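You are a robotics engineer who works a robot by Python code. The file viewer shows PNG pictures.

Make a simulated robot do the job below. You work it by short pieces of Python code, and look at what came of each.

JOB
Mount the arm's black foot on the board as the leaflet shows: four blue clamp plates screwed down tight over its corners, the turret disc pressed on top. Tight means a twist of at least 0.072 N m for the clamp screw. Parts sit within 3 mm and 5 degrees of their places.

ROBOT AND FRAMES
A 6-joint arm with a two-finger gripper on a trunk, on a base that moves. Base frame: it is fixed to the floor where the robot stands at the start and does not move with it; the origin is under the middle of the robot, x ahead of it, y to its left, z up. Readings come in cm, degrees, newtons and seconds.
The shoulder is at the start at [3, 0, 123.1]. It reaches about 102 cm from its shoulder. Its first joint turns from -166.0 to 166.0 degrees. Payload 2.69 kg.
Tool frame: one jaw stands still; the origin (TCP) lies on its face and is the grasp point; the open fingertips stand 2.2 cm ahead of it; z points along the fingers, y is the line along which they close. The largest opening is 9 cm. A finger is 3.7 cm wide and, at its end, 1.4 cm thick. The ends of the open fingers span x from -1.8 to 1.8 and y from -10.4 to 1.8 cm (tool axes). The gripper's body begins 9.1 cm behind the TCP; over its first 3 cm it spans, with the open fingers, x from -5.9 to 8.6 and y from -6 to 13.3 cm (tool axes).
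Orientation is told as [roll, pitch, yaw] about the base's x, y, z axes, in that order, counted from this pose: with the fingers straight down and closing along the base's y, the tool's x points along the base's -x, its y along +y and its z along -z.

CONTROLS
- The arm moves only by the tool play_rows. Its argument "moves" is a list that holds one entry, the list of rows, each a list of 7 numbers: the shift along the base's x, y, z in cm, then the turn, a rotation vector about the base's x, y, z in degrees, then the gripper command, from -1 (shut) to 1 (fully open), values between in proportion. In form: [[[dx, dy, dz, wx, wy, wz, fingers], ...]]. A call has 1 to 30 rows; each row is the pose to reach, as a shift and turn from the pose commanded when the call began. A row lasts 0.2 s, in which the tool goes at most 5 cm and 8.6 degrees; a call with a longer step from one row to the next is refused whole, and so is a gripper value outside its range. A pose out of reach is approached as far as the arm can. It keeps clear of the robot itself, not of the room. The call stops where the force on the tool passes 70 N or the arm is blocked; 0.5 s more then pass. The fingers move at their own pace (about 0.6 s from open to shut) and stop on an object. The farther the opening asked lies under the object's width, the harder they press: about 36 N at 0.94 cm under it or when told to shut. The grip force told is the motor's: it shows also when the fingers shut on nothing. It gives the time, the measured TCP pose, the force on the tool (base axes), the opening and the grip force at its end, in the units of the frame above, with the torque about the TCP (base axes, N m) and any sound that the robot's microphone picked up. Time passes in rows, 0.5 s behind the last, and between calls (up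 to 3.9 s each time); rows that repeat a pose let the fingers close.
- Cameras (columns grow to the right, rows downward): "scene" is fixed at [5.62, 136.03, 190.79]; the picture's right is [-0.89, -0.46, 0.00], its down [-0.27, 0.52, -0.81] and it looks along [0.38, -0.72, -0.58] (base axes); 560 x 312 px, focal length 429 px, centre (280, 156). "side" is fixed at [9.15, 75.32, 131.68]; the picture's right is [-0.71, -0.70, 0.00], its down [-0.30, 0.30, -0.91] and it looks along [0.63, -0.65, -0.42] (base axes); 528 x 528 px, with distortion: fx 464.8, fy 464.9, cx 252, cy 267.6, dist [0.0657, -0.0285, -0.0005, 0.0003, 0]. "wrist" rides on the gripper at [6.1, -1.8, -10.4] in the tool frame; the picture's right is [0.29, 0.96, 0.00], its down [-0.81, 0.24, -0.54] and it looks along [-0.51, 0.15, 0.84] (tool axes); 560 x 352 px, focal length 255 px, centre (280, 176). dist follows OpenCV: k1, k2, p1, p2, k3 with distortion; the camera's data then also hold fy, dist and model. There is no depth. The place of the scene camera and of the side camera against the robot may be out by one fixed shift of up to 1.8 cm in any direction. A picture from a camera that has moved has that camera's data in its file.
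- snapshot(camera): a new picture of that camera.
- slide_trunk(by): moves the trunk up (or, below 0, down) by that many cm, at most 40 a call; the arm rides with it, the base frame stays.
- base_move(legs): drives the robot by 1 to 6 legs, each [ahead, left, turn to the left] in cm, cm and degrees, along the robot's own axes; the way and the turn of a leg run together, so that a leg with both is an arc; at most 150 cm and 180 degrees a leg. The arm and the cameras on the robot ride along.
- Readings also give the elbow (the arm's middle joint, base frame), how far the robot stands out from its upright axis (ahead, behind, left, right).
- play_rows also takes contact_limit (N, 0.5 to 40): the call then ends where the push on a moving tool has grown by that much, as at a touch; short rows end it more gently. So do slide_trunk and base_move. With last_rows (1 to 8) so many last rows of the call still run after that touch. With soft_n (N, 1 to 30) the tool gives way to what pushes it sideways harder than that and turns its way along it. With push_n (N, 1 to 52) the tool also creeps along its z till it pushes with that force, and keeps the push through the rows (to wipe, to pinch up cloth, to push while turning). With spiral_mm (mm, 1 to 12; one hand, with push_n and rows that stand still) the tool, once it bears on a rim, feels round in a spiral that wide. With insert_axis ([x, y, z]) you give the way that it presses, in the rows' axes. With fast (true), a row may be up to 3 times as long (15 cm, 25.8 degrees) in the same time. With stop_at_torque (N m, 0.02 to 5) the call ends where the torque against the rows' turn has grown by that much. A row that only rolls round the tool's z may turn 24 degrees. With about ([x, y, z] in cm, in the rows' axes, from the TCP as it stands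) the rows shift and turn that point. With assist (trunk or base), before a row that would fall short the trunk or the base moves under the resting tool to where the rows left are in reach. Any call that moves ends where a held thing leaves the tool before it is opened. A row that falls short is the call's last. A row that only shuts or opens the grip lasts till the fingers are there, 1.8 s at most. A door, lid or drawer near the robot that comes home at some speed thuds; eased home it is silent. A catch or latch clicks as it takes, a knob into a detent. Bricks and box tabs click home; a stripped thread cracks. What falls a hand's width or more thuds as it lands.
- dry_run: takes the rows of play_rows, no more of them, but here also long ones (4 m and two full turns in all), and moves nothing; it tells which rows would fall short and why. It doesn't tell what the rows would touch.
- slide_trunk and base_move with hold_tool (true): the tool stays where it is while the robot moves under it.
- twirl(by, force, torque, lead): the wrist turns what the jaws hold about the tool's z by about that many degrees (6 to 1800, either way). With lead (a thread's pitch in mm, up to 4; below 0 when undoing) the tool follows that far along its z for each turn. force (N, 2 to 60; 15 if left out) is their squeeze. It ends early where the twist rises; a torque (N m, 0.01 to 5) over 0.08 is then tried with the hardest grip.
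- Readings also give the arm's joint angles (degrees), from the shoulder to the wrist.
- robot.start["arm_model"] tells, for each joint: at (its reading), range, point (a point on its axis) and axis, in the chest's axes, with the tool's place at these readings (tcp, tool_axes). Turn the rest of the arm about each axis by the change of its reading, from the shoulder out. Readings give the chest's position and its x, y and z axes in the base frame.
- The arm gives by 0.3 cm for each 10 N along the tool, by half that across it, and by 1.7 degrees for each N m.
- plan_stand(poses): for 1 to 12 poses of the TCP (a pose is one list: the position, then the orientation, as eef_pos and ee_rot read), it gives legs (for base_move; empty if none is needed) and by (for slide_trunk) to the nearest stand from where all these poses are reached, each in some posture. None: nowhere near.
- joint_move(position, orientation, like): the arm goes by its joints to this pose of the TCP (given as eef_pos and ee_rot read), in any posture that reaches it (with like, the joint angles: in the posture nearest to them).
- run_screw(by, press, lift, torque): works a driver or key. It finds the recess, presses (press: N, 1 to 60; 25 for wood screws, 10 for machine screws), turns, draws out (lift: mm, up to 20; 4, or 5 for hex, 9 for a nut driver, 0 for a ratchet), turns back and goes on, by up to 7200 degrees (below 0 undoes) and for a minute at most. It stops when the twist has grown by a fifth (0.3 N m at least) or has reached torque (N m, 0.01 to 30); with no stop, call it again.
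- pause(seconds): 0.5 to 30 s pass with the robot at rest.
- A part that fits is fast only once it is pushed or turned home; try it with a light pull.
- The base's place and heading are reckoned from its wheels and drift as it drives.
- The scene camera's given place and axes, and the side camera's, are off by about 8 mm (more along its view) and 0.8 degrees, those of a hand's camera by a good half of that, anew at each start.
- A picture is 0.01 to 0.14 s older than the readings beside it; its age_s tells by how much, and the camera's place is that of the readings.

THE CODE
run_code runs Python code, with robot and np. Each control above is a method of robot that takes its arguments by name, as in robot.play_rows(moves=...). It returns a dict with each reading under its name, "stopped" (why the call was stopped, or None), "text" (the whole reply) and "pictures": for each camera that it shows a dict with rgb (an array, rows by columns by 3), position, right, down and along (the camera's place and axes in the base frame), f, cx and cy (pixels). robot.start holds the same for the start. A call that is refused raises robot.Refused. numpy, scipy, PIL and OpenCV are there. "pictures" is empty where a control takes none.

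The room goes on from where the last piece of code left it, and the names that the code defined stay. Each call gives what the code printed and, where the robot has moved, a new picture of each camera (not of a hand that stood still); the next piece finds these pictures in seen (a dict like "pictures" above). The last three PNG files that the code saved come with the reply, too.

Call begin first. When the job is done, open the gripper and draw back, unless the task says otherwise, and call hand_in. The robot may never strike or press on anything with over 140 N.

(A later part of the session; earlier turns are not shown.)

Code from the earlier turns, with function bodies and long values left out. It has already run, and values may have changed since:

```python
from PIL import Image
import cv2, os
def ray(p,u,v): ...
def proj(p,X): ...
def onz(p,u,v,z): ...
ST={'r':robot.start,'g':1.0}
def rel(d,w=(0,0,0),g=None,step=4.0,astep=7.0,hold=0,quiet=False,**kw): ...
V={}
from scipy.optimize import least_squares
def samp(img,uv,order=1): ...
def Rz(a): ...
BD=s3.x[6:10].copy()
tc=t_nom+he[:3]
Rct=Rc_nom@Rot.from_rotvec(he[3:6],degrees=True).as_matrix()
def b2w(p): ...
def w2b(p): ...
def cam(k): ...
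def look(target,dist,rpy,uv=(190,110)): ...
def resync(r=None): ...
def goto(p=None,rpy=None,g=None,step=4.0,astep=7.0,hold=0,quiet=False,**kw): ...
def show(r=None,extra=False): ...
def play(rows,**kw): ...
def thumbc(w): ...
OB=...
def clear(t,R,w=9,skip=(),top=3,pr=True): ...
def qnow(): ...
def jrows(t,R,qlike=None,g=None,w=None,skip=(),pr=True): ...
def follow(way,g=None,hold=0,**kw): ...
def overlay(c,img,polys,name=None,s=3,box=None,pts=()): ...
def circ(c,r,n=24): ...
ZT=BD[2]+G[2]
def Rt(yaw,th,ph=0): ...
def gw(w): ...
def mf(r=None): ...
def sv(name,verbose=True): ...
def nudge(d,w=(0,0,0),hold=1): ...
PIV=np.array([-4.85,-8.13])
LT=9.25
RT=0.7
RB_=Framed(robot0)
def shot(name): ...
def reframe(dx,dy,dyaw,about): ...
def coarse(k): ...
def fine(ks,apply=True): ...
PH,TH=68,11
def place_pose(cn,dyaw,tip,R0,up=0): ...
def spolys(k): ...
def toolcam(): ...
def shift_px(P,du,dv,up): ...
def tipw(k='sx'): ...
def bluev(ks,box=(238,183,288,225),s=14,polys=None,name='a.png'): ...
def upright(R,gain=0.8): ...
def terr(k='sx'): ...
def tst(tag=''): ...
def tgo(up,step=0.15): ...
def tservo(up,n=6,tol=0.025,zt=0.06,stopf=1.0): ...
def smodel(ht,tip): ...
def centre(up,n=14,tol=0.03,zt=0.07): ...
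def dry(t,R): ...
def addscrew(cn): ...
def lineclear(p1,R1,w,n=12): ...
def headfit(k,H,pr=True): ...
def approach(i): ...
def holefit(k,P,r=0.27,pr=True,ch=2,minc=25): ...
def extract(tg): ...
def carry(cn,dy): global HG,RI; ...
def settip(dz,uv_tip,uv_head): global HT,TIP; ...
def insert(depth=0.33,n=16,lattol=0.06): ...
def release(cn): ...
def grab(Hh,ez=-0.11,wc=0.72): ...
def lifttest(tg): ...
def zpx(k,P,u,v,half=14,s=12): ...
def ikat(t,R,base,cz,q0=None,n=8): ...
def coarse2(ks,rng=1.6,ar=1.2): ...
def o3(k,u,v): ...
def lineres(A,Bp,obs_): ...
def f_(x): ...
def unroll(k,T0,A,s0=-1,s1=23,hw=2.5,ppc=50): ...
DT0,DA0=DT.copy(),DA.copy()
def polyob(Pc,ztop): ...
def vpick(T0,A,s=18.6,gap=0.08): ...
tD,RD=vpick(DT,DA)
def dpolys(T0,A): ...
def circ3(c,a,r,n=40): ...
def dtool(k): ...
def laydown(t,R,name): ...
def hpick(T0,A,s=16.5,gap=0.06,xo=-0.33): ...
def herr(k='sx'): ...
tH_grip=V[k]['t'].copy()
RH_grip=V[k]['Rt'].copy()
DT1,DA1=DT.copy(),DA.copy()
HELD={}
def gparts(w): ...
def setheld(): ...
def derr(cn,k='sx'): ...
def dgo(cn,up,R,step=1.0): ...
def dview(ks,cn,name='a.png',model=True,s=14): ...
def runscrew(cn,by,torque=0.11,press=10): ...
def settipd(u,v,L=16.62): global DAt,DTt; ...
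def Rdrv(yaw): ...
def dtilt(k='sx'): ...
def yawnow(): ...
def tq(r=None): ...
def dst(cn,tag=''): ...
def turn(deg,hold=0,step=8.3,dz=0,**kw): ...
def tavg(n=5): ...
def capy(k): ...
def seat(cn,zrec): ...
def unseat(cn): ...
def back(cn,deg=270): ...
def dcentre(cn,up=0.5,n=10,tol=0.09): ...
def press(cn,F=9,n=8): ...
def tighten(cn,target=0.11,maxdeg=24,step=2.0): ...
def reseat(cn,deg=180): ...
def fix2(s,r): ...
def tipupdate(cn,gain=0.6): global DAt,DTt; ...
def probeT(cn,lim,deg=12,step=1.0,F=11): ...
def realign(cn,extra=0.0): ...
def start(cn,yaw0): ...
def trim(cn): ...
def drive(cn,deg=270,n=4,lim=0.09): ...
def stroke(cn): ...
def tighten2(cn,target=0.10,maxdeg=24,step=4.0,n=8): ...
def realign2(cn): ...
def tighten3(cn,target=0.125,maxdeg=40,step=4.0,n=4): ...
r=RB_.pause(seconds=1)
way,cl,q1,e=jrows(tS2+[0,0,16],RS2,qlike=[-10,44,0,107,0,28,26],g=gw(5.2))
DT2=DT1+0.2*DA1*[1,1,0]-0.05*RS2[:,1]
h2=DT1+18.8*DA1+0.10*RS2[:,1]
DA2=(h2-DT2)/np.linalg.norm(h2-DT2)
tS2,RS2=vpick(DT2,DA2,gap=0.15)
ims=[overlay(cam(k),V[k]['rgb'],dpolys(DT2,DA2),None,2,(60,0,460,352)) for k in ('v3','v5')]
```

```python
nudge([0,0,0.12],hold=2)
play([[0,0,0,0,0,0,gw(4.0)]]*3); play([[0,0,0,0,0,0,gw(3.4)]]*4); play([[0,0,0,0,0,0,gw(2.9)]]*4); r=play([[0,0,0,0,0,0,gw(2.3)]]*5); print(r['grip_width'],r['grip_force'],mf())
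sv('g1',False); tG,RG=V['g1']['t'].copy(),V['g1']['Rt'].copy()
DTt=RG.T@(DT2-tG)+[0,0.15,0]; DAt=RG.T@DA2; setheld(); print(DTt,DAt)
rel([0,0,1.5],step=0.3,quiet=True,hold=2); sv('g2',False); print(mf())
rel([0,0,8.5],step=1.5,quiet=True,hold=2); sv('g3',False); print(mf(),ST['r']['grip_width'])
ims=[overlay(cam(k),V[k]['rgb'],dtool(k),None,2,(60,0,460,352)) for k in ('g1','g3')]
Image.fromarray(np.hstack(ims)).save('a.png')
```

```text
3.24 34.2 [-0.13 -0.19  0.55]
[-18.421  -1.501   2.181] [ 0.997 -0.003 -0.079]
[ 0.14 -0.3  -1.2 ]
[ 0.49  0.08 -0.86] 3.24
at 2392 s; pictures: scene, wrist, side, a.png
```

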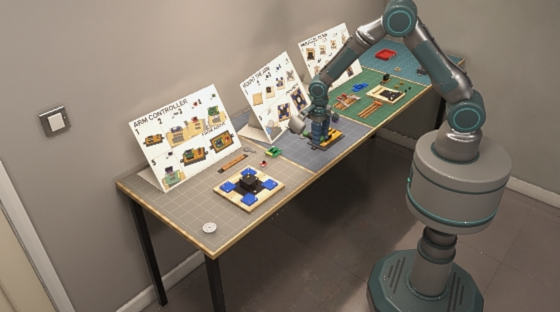

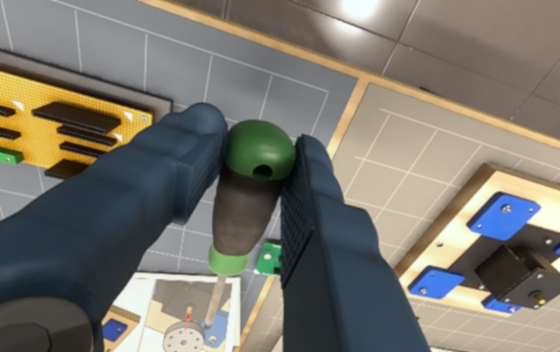

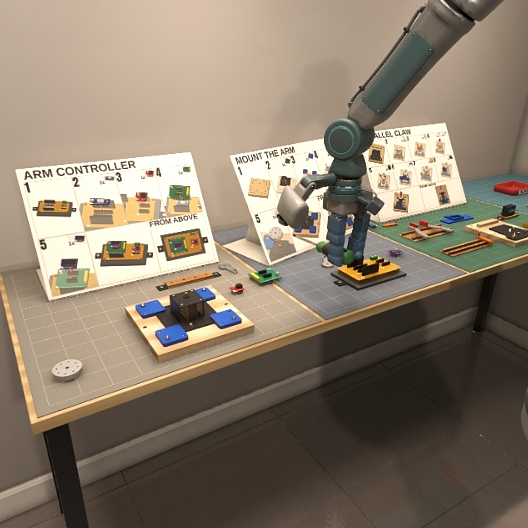

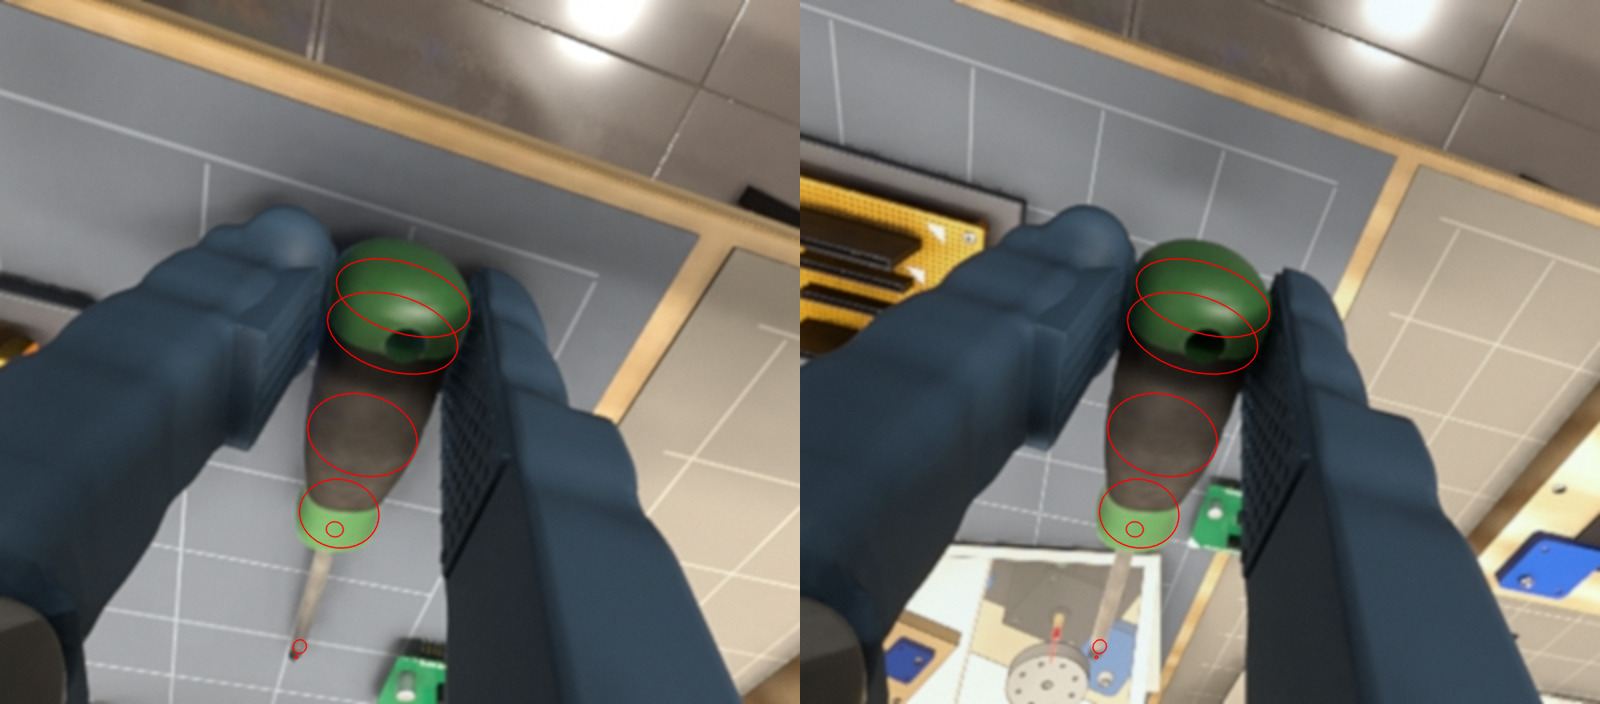

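```python
ex=Rz(BD[3])[:,0]; ey=Rz(BD[3])[:,1]
for dx in (0,0.5,1.0,1.5):
    print(dx,end=' '); clear(tD+dx*ex,RD,4.3,skip=('table',),top=4)
print('line',lineclear(tD+[0,0,10],RD,3.3))
way,cl,q1,e=jrows(tD+0.7*ex+[0,0,10],RD)
assert cl>3 and e<0.05
follow(way,hold=2); sv('h1'); print(qnow())
ims=[overlay(cam(k),V[k]['rgb'],dpolys(DT0,DA0),None,2.5,(0,0,560,352)) for k in ('h1',)]
Image.fromarray(np.hstack(ims)).save('a.png')
```

```text
0 clear [(0.39, 'fix', 'purple'), (0.84, 'drv', 'purple'), (4.35, 'drv', 'pcb'), (5.42, 'thumb', 'purple')]
0.5 clear [(0.38, 'fix', 'purple'), (1.34, 'drv', 'purple'), (4.85, 'drv', 'pcb'), (5.91, 'thumb', 'purple')]
1.0 clear [(0.4, 'fix', 'purple'), (1.84, 'drv', 'purple'), (5.35, 'drv', 'pcb'), (6.4, 'thumb', 'purple')]
1.5 clear [(0.79, 'fix', 'purple'), (2.33, 'drv', 'purple'), (5.85, 'drv', 'pcb'), (6.89, 'thumb', 'purple')]
line 6.34
q [ -9.3  35.2   0.  108.    0.1  36.4  24.7] -> [  28.725   49.33     0.      79.033    0.119   51.316 -100.902] err 0.0 n 18 clear 4.03
bfit h1 [ 0.041 -0.146  0.018  0.041 -0.008  0.165] n 0 33 mad 0.1 true-cmd [0.116 0.028 0.037] [-0.247 -0.083 -0.373]
[  28.5   49.1    0.    79.2   -0.2   51.3 -100. ]
at 2396 s; pictures: scene, wrist, side, a.png
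```

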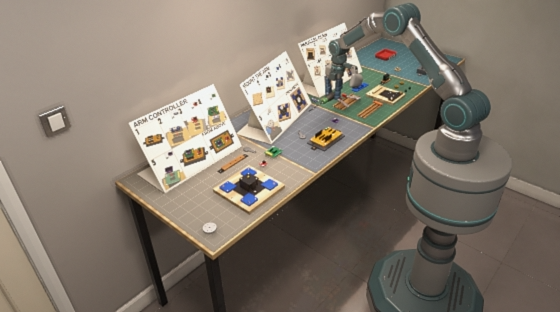

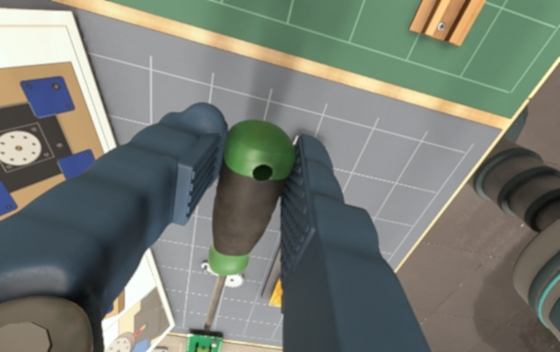

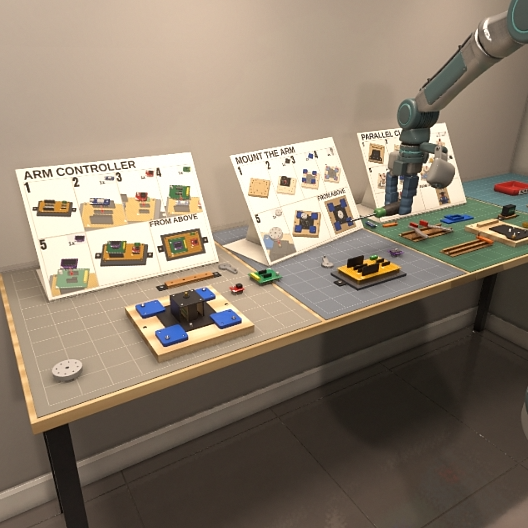

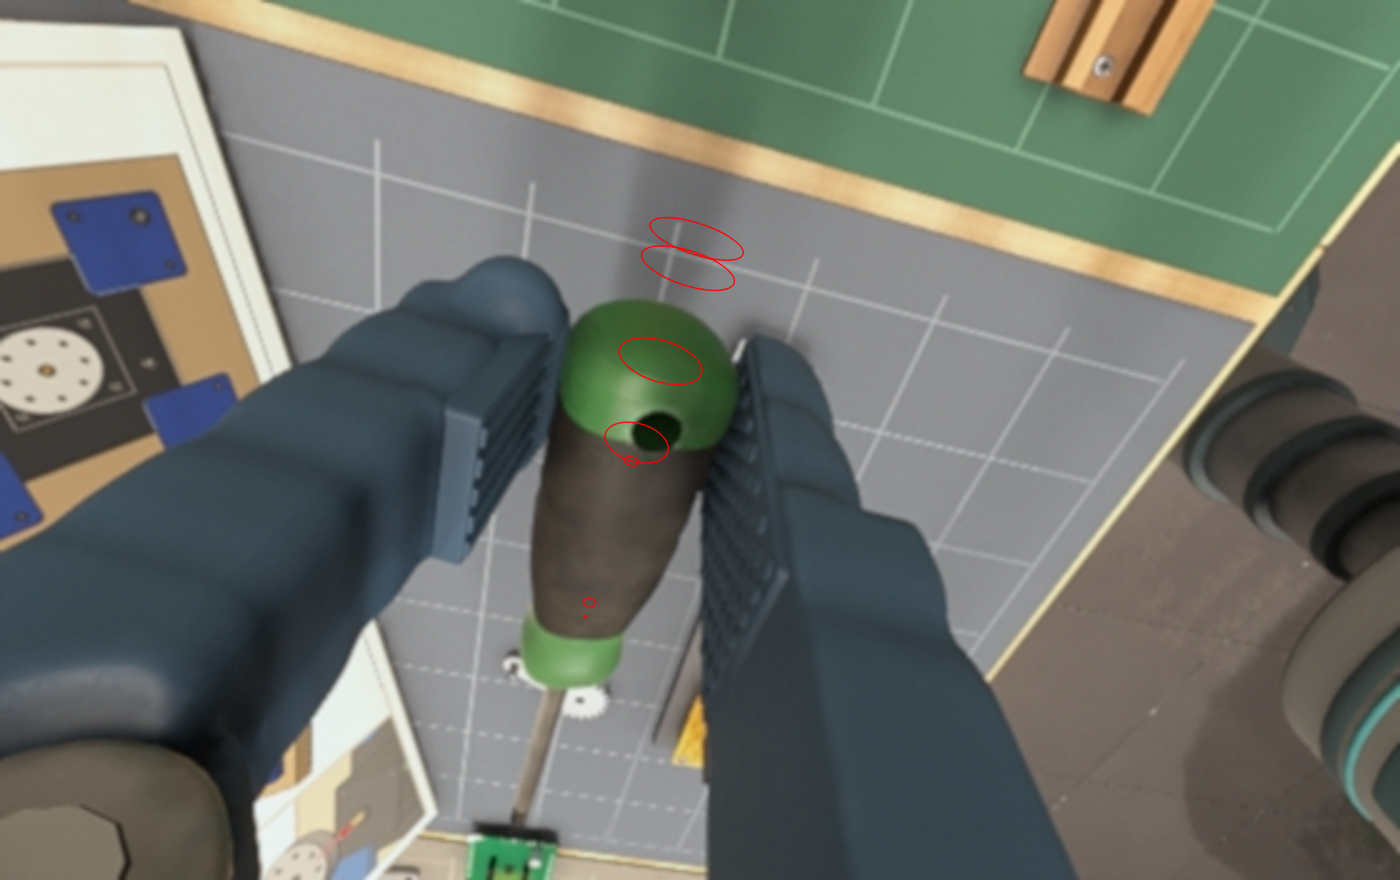

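```python
tL=tD+0.7*ex-0.8*ey; tL[2]=tG[2]
clear(tL,RD,4.3,skip=('table',),top=4); clear(tL+0.2*RD[:,1],RD,4.3,skip=('table',),top=3)
goto(tL+[0,0,3],RD,step=1.2,hold=2,quiet=True); sv('h2')
r=goto(tL+[0,0,0.9],RD,step=0.4,hold=2,quiet=True,contact_limit=3); assert not r['stopped']; sv('h3'); print(mf())
laydown(tL,RD,'ld'); HELD.clear()
ims=[overlay(cam(k),V[k]['rgb'],dpolys(DT0,DA0),None,2,(60,0,460,352)) for k in ('lda','ldc')]
Image.fromarray(np.hstack(ims)).save('a.png')
```

```text
clear [(1.15, 'fix', 'purple'), (1.65, 'drv', 'purple'), (5.06, 'drv', 'pcb'), (6.29, 'thumb', 'purple')]
clear [(1.17, 'fix', 'purple'), (1.45, 'drv', 'purple'), (4.86, 'drv', 'pcb')]
bfit h2 [ 0.129 -0.109 -0.007 -0.007  0.043  0.284] n 0 52 mad 0.13 true-cmd [ 0.059  0.074 -0.005] [ 0.365 -0.019  0.167]
bfit h3 [ 0.172 -0.09   0.002 -0.026  0.075  0.233] n 0 56 mad 0.11 true-cmd [ 0.103 -0.032  0.044] [ 0.346 -0.027  0.164]
[-0.06 -0.01 -1.12]
[-0.043  0.145  0.427] [-0.1  -0.15 -1.09]
[-0.1   0.08  0.34] [ 0.1  -0.09 -1.03]
[-0.09 -0.06  0.25] [ 0.25  0.14 -0.94]
[-0.1  -0.06  0.25] [ 0.13 -0.33 -1.23]
[-0.09  0.06  0.12] [-0.01  0.1  -0.53]
[-0.03  0.05  0.05] [ 0.13  0.18 -0.27]
[-0.02 -0.07  0.01] [-0.18  0.43  0.65]
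[ 0.14 -0.21 -0.04]
at 2415 s; pictures: scene, wrist, side, a.png
```

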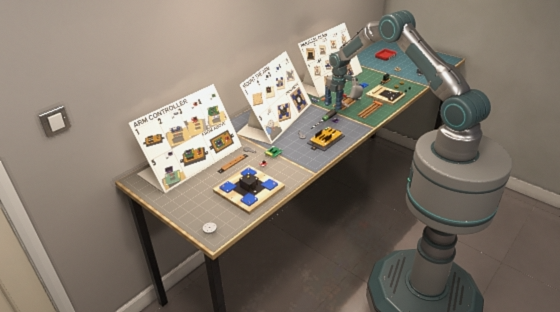

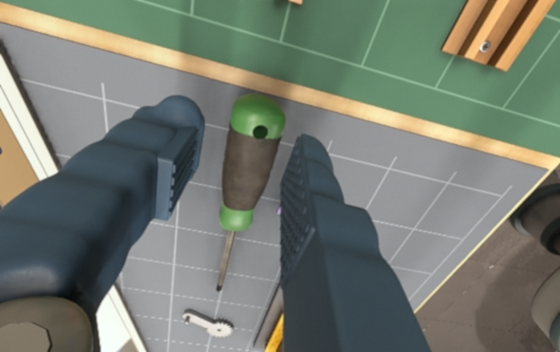

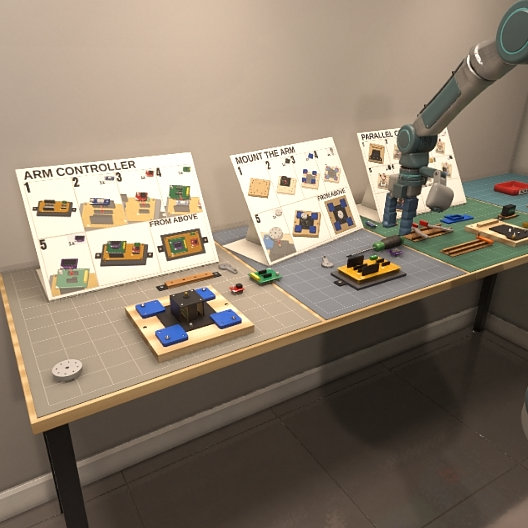

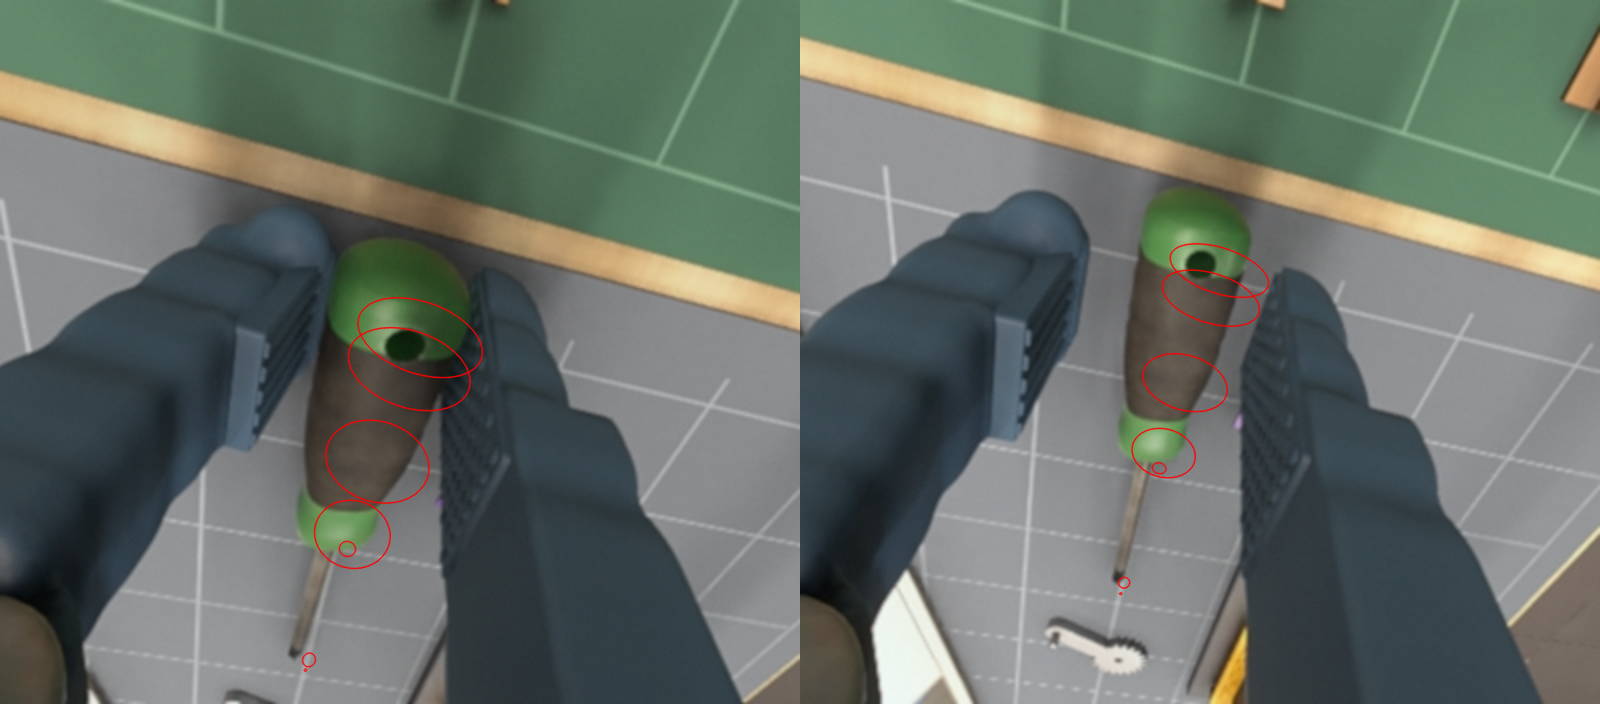

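```python
rel([0,0,10],step=2,quiet=True,hold=1)
tgt=b2w([24,-60,4]); R=Rt(BD[3]+0,0,0)
p=b2w([2,-58,20]); 
way,cl,q1,e=jrows(p,R,g=gw(8),w=8); assert cl>3 and e<0.05
follow(way,g=gw(8),hold=2); sv('lf1')
Image.fromarray(V['lf1']['rgb']).resize((1400,880),Image.BICUBIC).save('a.png')
```

```text
q [  29.4   46.4    0.    77.8   -0.3   55.7 -101. ] -> [20.656 34.351  0.    91.372  0.027 53.973 -4.456] err 0.0 n 14 clear 13.29
bfit lf1 [ 0.145 -0.12   0.012 -0.045 -0.041  0.165] n 0 30 mad 0.09 true-cmd [-0.193  0.009  0.009] [-0.27  -0.054 -0.058]
at 2419 s; pictures: scene, wrist, side, a.png
```

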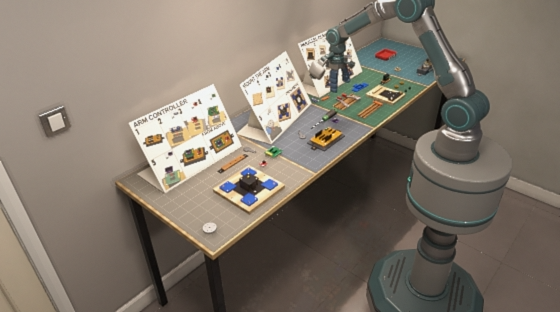

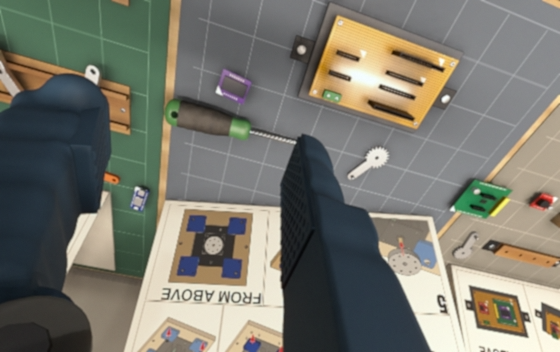

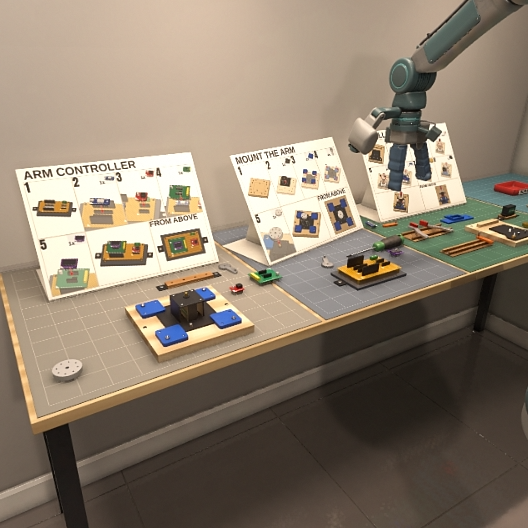

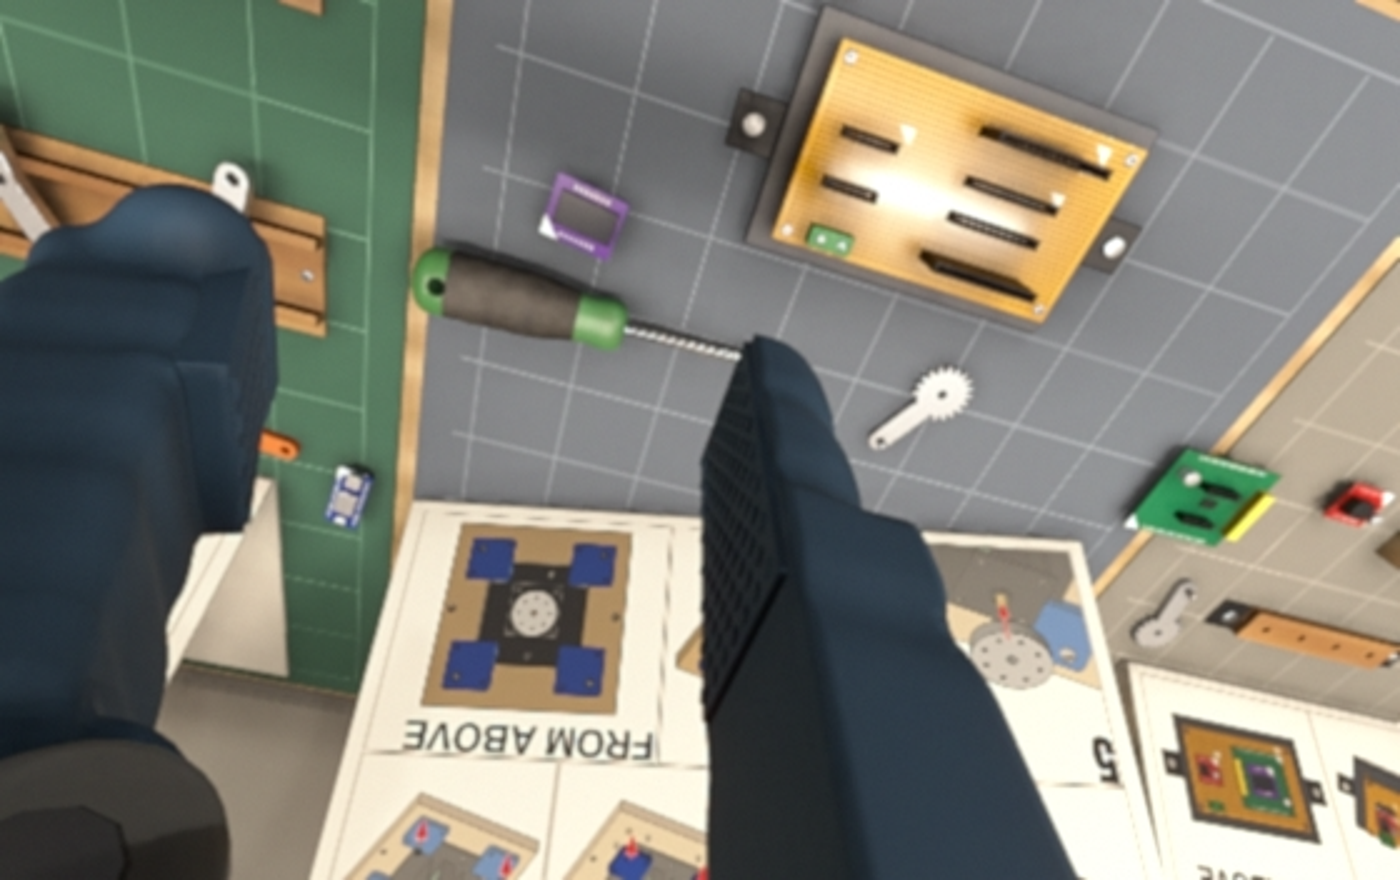

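```python
o,d=ray(cam('lf1'),535/2.5,613/2.5)
for s in np.arange(20,50,0.1):
    P=o+s*d/np.linalg.norm(d)
    if OB['leafM'](P[None])[0]<0.05: break
print(w2b(P),s); PL=P.copy()
for dist in (26,24,22,20):
    R=Rt(BD[3]-10,0,0); t=look(PL,dist,R,uv=(190,260)); print(dist,w2b(t).round(1),end=' '); clear(t,R,8)
```

```text
[ 24.732 -61.334   4.543] 38.600000000000264
26 [[  9.6 -60.5  10.4]
 [  9.7 -60.6  10.7]
 [  9.6 -60.3  10.4]] Traceback (most recent call last):
  File "code203", line 7, in <module>
    R=Rt(BD[3]-10,0,0); t=look(PL,dist,R,uv=(190,260)); print(dist,w2b(t).round(1),end=' '); clear(t,R,8)
                                                                                             ~~~~~^^^^^^^
  File "code23", line 33, in clear
    Pw=np.array(t)+P@R.T
       ~~~~~~~~~~~^~~~~~
ValueError: operands could not be broadcast together with shapes (3,3) (466,3)
at 2419 s; pictures: none, as the robot has not moved
```

```python
R=Rt(BD[3]-10,0,0)
def lookR(target,dist,R,uv=(190,110)):
    d=Rct@np.array([(uv[0]-280)/254.8,(uv[1]-176)/254.8,1]); d/=np.linalg.norm(d)
    return np.array(target)-R@(tc+dist*d)
for dist in (28,26,24,22):
    t=lookR(PL,dist,R,uv=(200,270)); print(dist,w2b(t).round(1),end=' '); clear(t,R,8)
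t=lookR(PL,24,R,uv=(200,270)); 
if lineclear(t,R,8)>3.5:
    goto(t,R,step=2,hold=2,quiet=True); sv('lf2')
    Image.fromarray(V['lf2']['rgb'][160:352,80:320]).resize((1200,960),Image.BICUBIC).save('a.png')
```

```text
28 [  9.1 -54.9  11.1] clear [(8.06, 'fix', 'pcb'), (10.61, 'fix', 'table'), (10.73, 'thumb', 'purple')]
26 [ 10.7 -55.3   9.9] clear [(8.06, 'fix', 'pcb'), (9.44, 'fix', 'table'), (9.5, 'cam2', 'leafM')]
24 [ 12.3 -55.6   8.7] clear [(7.66, 'cam2', 'leafM'), (8.27, 'fix', 'table'), (8.52, 'fix', 'pcb')]
22 [ 13.9 -56.    7.6] clear [(5.82, 'cam2', 'leafM'), (7.01, 'fix', 'leafM'), (7.1, 'fix', 'table')]
bfit lf2 [ 0.107 -0.086  0.115  0.079 -0.052  0.132] n 0 67 mad 0.11 true-cmd [0.277 0.039 0.091] [-0.011  0.157  0.135]
at 2422 s; pictures: scene, wrist, side, a.png
```

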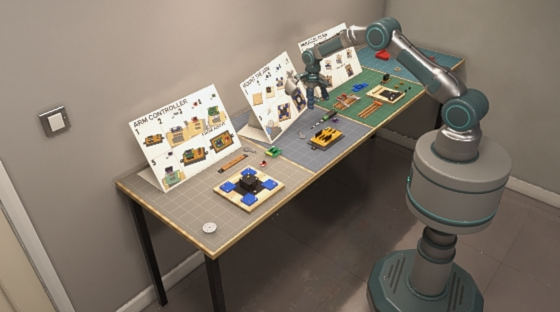

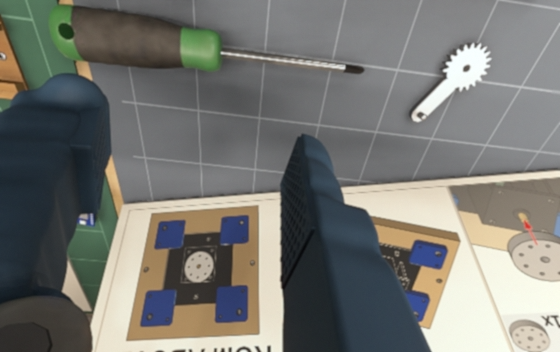

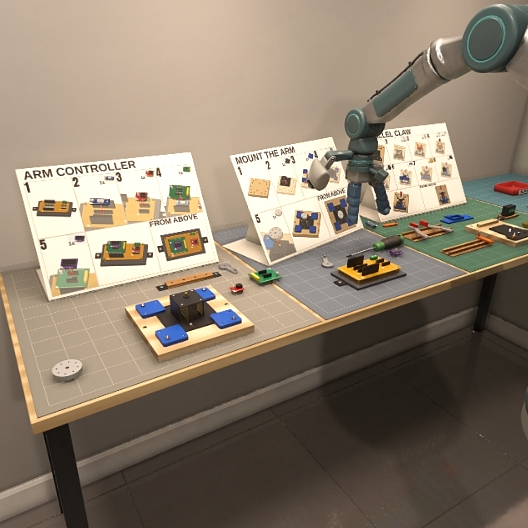

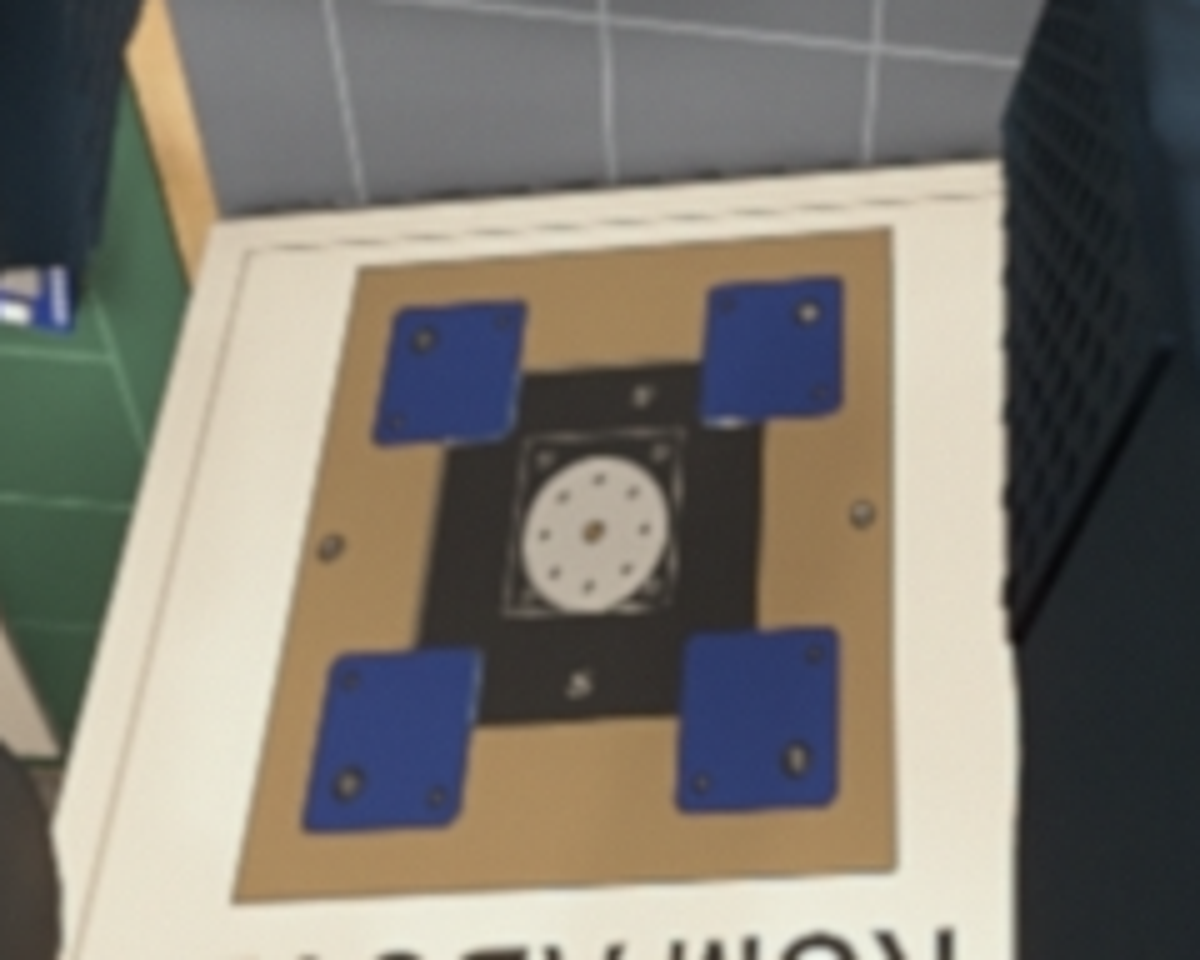

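```python
rel([-6,2,12],step=3,quiet=True)
way,cl,q1,e=jrows(np.array([52,-10,106.]),Rt(BD[3]+180,0,0) if False else Rt(BD[3],0,0),w=8); assert cl>5 and e<0.05
follow(way,hold=1)
r=RB_.base_move(legs=[[21,35.5,0]]); resync(r); print(r['stopped'],r['eef_pos'],r['robot x, y, heading'],r['chest position'])
R=Rt(BD[3],0,0); t=lookR(b2w([0,0,0]),32,R,uv=(200,120)); print(w2b(t)); print(lineclear(t,R,8))
goto(t,R,step=3,hold=2,quiet=True); shot('b0'); print(coarse('b0').round(2))
```

```text
q [17.7 39.2  0.  81.4 -0.1 59.2  8.4] -> [  0.3    14.793   0.    116.489  -0.177  48.395  15.999] err 0.0 n 8 clear 17.46
None [72.232, 25.922, 105.96] [24.4, 24.66, 1.6] [24.497871114597853, 24.988437426226348, 113.36999999999998]
[-6.444  8.238 18.947]
13.63
[[  82.72   30.3     0.36    0.43 1137.  ]
 [  79.69   19.1     0.24    0.45 1267.  ]
 [  71.52   33.32    0.27    0.54 2047.  ]
 [  68.5    22.12    0.21    0.41 2578.  ]]
at 2430 s; pictures: scene, wrist, side
```

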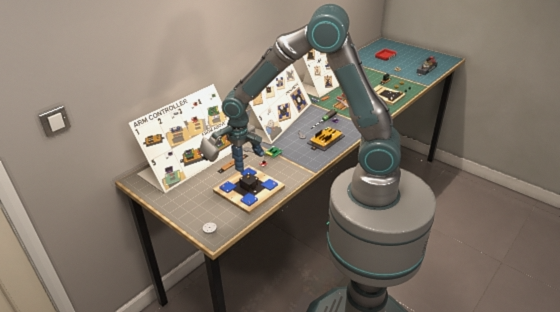

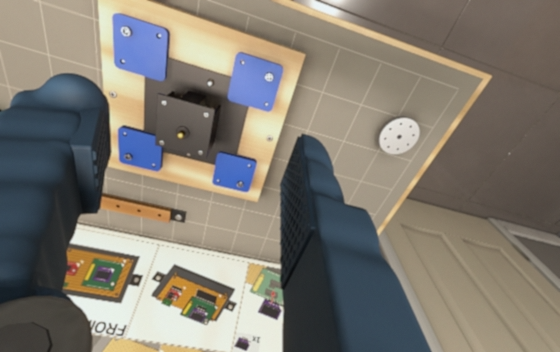

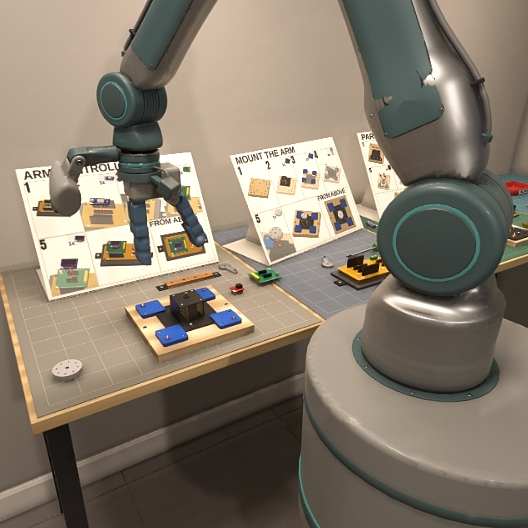

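```python
reframe(0.27,0.46,-0.3,BD); sv('b1'); fine(['b1']); sv('b2'); fine(['b2'])
SH0=b2w([0,0,5.0])
ks=[]
for i,(yaw,th,ph,dist,uv) in enumerate([(BD[3],0,0,17,(200,150)),(BD[3]+90,0,0,19,(190,270)),(BD[3]-90,0,0,19,(190,270)),(BD[3]-90,0,0,17,(200,60))]):
    R=Rt(yaw,th,ph); t=lookR(SH0,dist,R,uv); 
    if t[2]<BD[2]+9.5: t[2]=BD[2]+9.5
    cl=lineclear(t,R,8); print(w2b(t).round(1),cl)
    if i==2: goto(b2w([0,0,14]),Rt(BD[3],0,0),quiet=True)
    if lineclear(t,R,8)>1.5:
        goto(t,R,step=2,hold=2,quiet=True); sv('sh%d'%i); ks.append('sh%d'%i)
ims=[]
for k in ks:
    u=proj(cam(k),SH0-[0,0,0.4])[0]; box=(int(u[0])-25,int(u[1])-25,int(u[0])+25,int(u[1])+25)
    im=(255*(V[k]['rgb']/255.)**0.7).astype(np.uint8)
    ims.append(overlay(cam(k),im,[circ(SH0,0.3),circ(SH0-[0,0,0.75],0.3)],None,9,box))
Image.fromarray(np.hstack(ims)).save('a.png')
```

```text
bfit b1 [-0.254 -0.068  0.075  0.05  -0.003  0.495] n 73 40 mad 0.08 true-cmd [-0.205 -0.047  0.082] [0.021 0.005 0.55 ]
fine [-0.141 -0.041  0.486] rms 0.011
bfit b2 [-0.048  0.03   0.023  0.102  0.015  0.037] n 73 42 mad 0.08 true-cmd [-0.    -0.007 -0.01 ] [0.083 0.026 0.093]
fine [-0.045  0.066  0.021] rms 0.003
[-2.2  5.   9.7] 3.93
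bfit sh0 [ 0.05  -0.1    0.001  0.074  0.088 -0.117] n 56 99 mad 0.12 true-cmd [-0.001 -0.122  0.113] [0.169 0.361 0.098]
[-3.8 -9.2  9.5] 2.43
bfit sh1 [ 0.078 -0.056 -0.02  -0.064  0.015  0.011] n 33 47 mad 0.16 true-cmd [-0.046  0.165 -0.181] [ 0.149 -0.013 -0.128]
[3.8 9.2 9.5] 1.95
bfit sh2 [ 0.011 -0.071 -0.037  0.009  0.002 -0.01 ] n 31 79 mad 0.14 true-cmd [ 0.123  0.01  -0.002] [0.028 0.367 0.165]
[ 6.1 -2.7 11.4] 4.32
bfit sh3 [ 0.079 -0.013 -0.046  0.001 -0.054 -0.077] n 51 71 mad 0.16 true-cmd [-0.134 -0.105  0.053] [ 0.058 -0.228  0.244]
at 2446 s; pictures: scene, wrist, side, a.png
```

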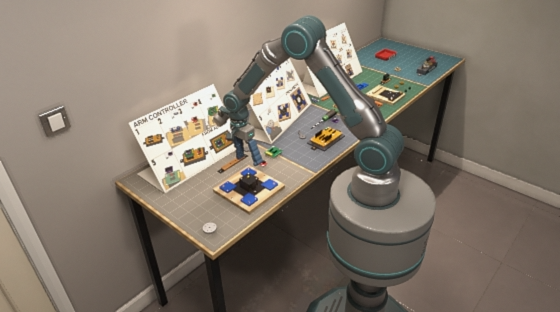

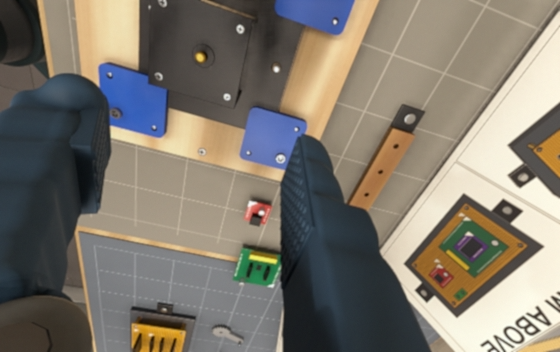

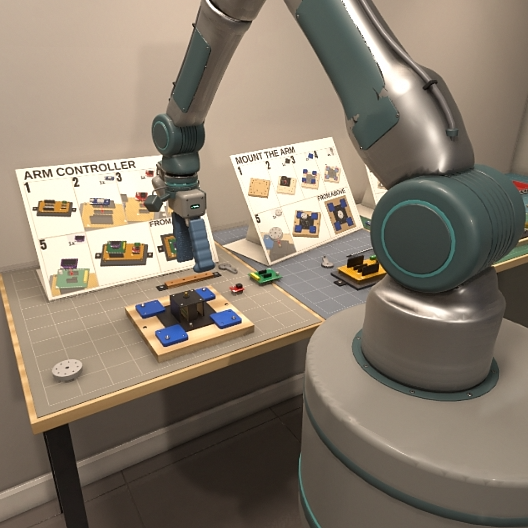

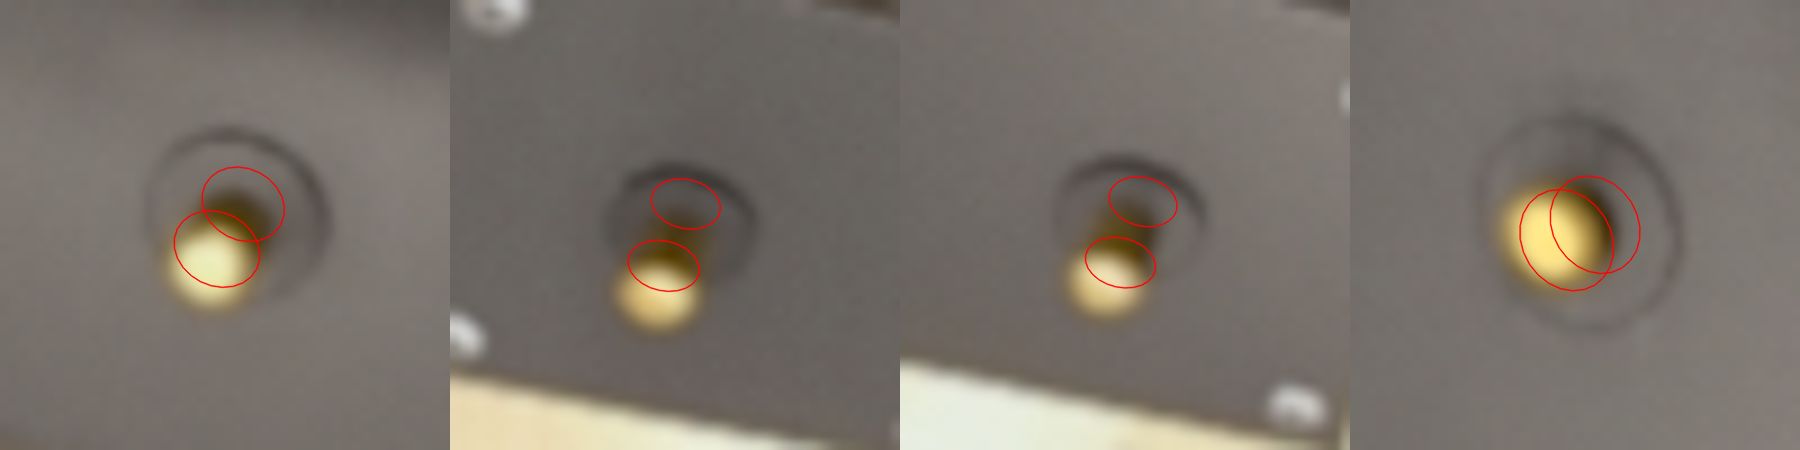

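```python
obs=[]
for k in ks:
    u=proj(cam(k),SH0)[0]; x0,y0=int(u[0])-14,int(u[1])-14; im=V[k]['rgb'][y0:y0+28,x0:x0+28].astype(float)
    g=im[...,0]+im[...,1]; g=cv2.resize(g,None,fx=8,fy=8,interpolation=cv2.INTER_CUBIC); th_=(g.max()+np.median(g))/2; m=g>th_
    n_,lab,stt,cen=cv2.connectedComponentsWithStats(m.astype(np.uint8)); j=lab.flat[g.argmax()]
    uv=(cen[j]+0.5)/8+[x0,y0]; obs.append((k,uv)); print(k,uv.round(2),stt[j,4]/64)
def f(P): return np.concatenate([proj(cam(k),P)[0]-uv for k,uv in obs])
s=least_squares(f,SH0); SHT=s.x; print(w2b(SHT),s.fun.round(2))
DC0=np.array([77.44,50.95,81.2])
goto(b2w([0,10,14]),Rt(BD[3],0,0),quiet=True)
kd=[]
for i,(yaw,dist,uv) in enumerate([(BD[3],19,(190,90)),(BD[3],19,(200,230)),(BD[3]+90,19,(200,230))]):
    R=Rt(yaw,0,0); t=lookR(DC0,dist,R,uv); t[2]=max(t[2],ZT+6.5); cl=lineclear(t,R,8); print(w2b(t).round(1),cl)
    if cl>1.5: goto(t,R,step=2,hold=2,quiet=True); sv('dk%d'%i); kd.append('dk%d'%i)
ims=[]
for k in kd:
    u=proj(cam(k),DC0)[0]; box=(int(u[0])-50,int(u[1])-50,int(u[0])+50,int(u[1])+50)
    ims.append(overlay(cam(k),V[k]['rgb'],[circ(DC0,2.4),circ(DC0,0.29)],None,6,box))
Image.fromarray(np.hstack(ims)).save('a.png')
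```

```text
sh0 [201.22 151.75] 39.421875
sh1 [201.23 236.87] 26.953125
sh2 [199.77 235.49] 25.03125
sh3 [199.96  57.57] 48.421875
[-0.042  0.033  5.313] [ 0.23 -0.29 -0.06  0.11  0.14  0.25  0.06  0.09]
[-4.3 31.2  6.9] 6.45
bfit dk0 [ 0.153 -0.05   0.032  0.04   0.072 -0.099] n 0 89 mad 0.12 true-cmd [ 0.013 -0.031 -0.271] [-0.221  0.025 -0.458]
[-12.2  28.3   4.7] 4.25
bfit dk1 [ 0.109 -0.104  0.1    0.021  0.038 -0.051] n 0 85 mad 0.1 true-cmd [ 0.167  0.055 -0.021] [0.291 0.139 0.115]
[-8.6 16.8  4.7] 4.22
bfit dk2 [ 0.058 -0.06   0.08  -0.018  0.085  0.042] n 0 58 mad 0.08 true-cmd [ 0.064 -0.057  0.286] [ 0.364  0.057 -0.   ]
at 2457 s; pictures: scene, wrist, side, a.png
```

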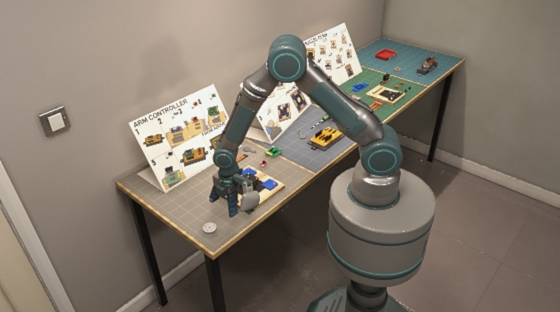

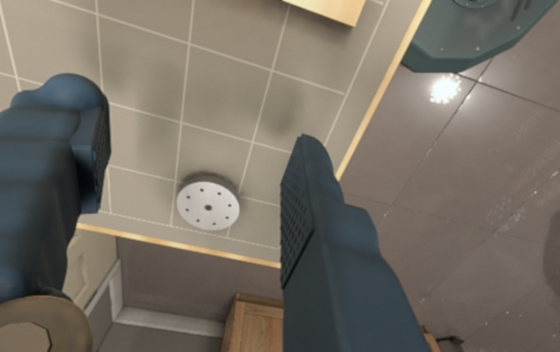

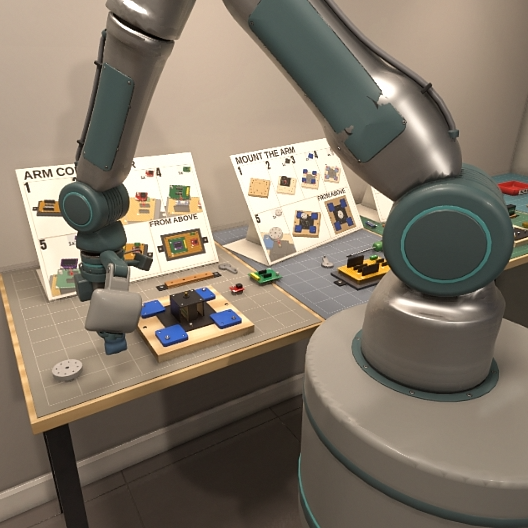

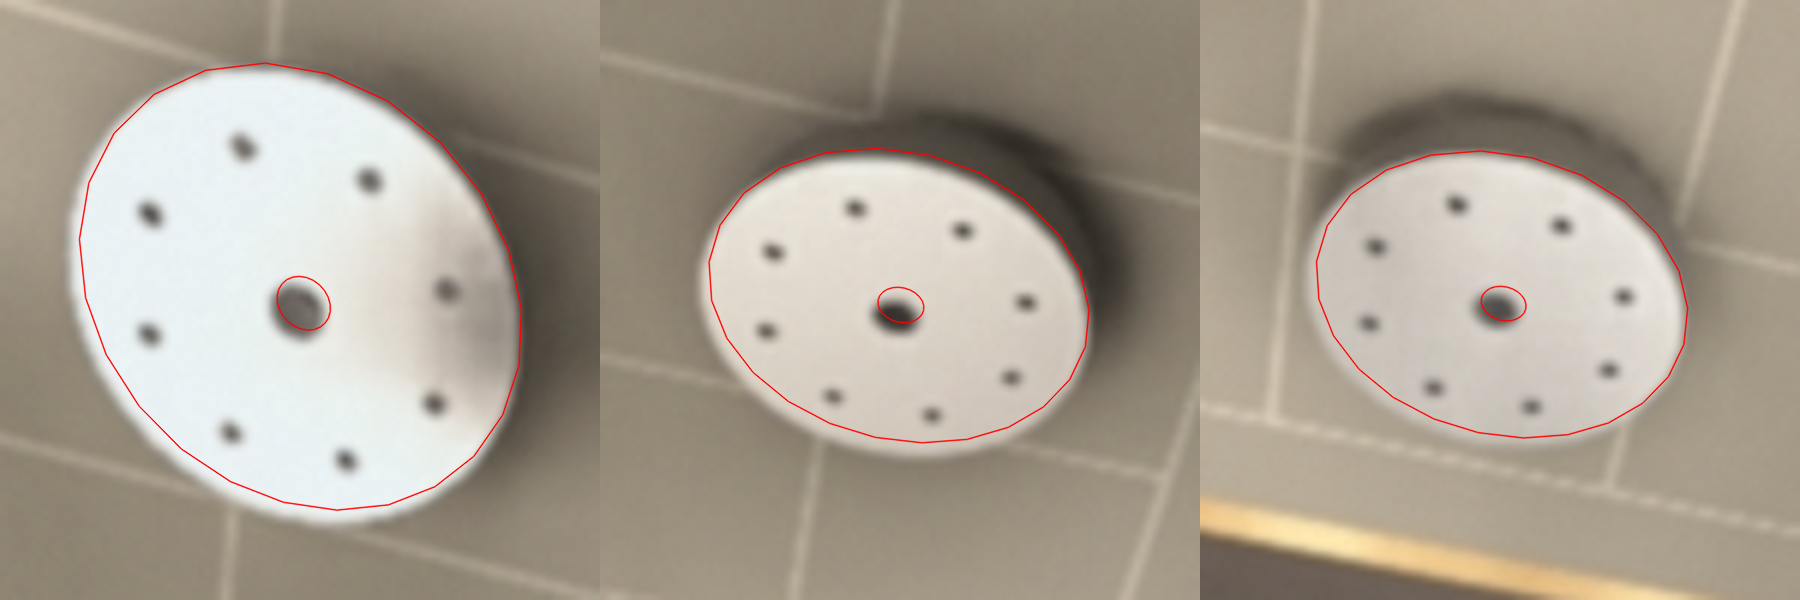

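```python
def darkblobs(k,uvs,rad=4):
    g=V[k]['rgb'].astype(float).mean(-1); out=[]
    for u in uvs:
        u=np.array(u,float)
        for it in range(3):
            a=np.arange(-rad,rad+.01,0.25); X,Y=np.meshgrid(a,a); rr=np.hypot(X,Y); v=samp(g,np.stack([X+u[0],Y+u[1]],-1),3)
            ring=(rr>rad-1)&(rr<=rad); A=np.c_[np.ones(ring.sum()),X[ring],Y[ring]]; co=np.linalg.lstsq(A,v[ring],rcond=None)[0]
            d=(co[0]+co[1]*X+co[2]*Y-v)*(rr<rad-0.5); w=np.clip(d-0.4*d.max(),0,None); u=u+[(w*X).sum()/w.sum(),(w*Y).sum()/w.sum()]
        out.append(np.r_[u,d.max()])
    return np.array(out)
def dholes(x): a=np.radians(x[4]+45*np.arange(8)); return np.c_[x[0]+x[3]*np.cos(a),x[1]+x[3]*np.sin(a),x[2]+0*a]
k='dk0'; u=proj(cam(k),DC0)[0]; b0=np.array([int(u[0])-50,int(u[1])-50])
P=onz(cam(k),*(b0+np.array([243,147])/6),81.3); print(P-DC0, np.degrees(np.arctan2(*(P-DC0)[1::-1])))
x=np.r_[DC0[:2],81.35,np.hypot(*(P-DC0)[:2]),np.degrees(np.arctan2(*(P-DC0)[1::-1]))]
for it in range(2):
    ob={k:darkblobs(k,proj(cam(k),dholes(x)),4) for k in kd}
    s=least_squares(lambda x:np.concatenate([(proj(cam(k),dholes(x))-ob[k][:,:2]).ravel() for k in kd]),x,loss='soft_l1',f_scale=0.3); x=s.x
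print(x,'rms',s.fun.std(),'thick',x[2]-ZT,'phase vs board',(x[4]-BD[3])%45); DK=x.copy()
ims=[]
for k in kd:
    u=proj(cam(k),DC0)[0]; box=(int(u[0])-50,int(u[1])-50,int(u[0])+50,int(u[1])+50)
    ims.append(overlay(cam(k),V[k]['rgb'],[circ(DK[:3],2.4),circ(DK[:3],0.3),circ([DK[0],DK[1],ZT],2.4)]+[circ(h,0.15) for h in dholes(DK)],None,6,box))
Image.fromarray(np.hstack(ims)).save('a.png')
print(TH,PIV,LT,RT,thumbc(4.8),thumbc(6.2))
```

```text
[-1.612 -0.338  0.1  ] -168.1517374139379
[  77.496   50.922   81.372    1.698 -170.437] rms 0.04768625188585422 thick 1.1978593957654908 phase vs board 24.658382566739192
11 [-4.85 -8.13] 9.25 0.7 [-5.5    1.097] [-6.9   0.89]
at 2457 s; pictures: a.png
```

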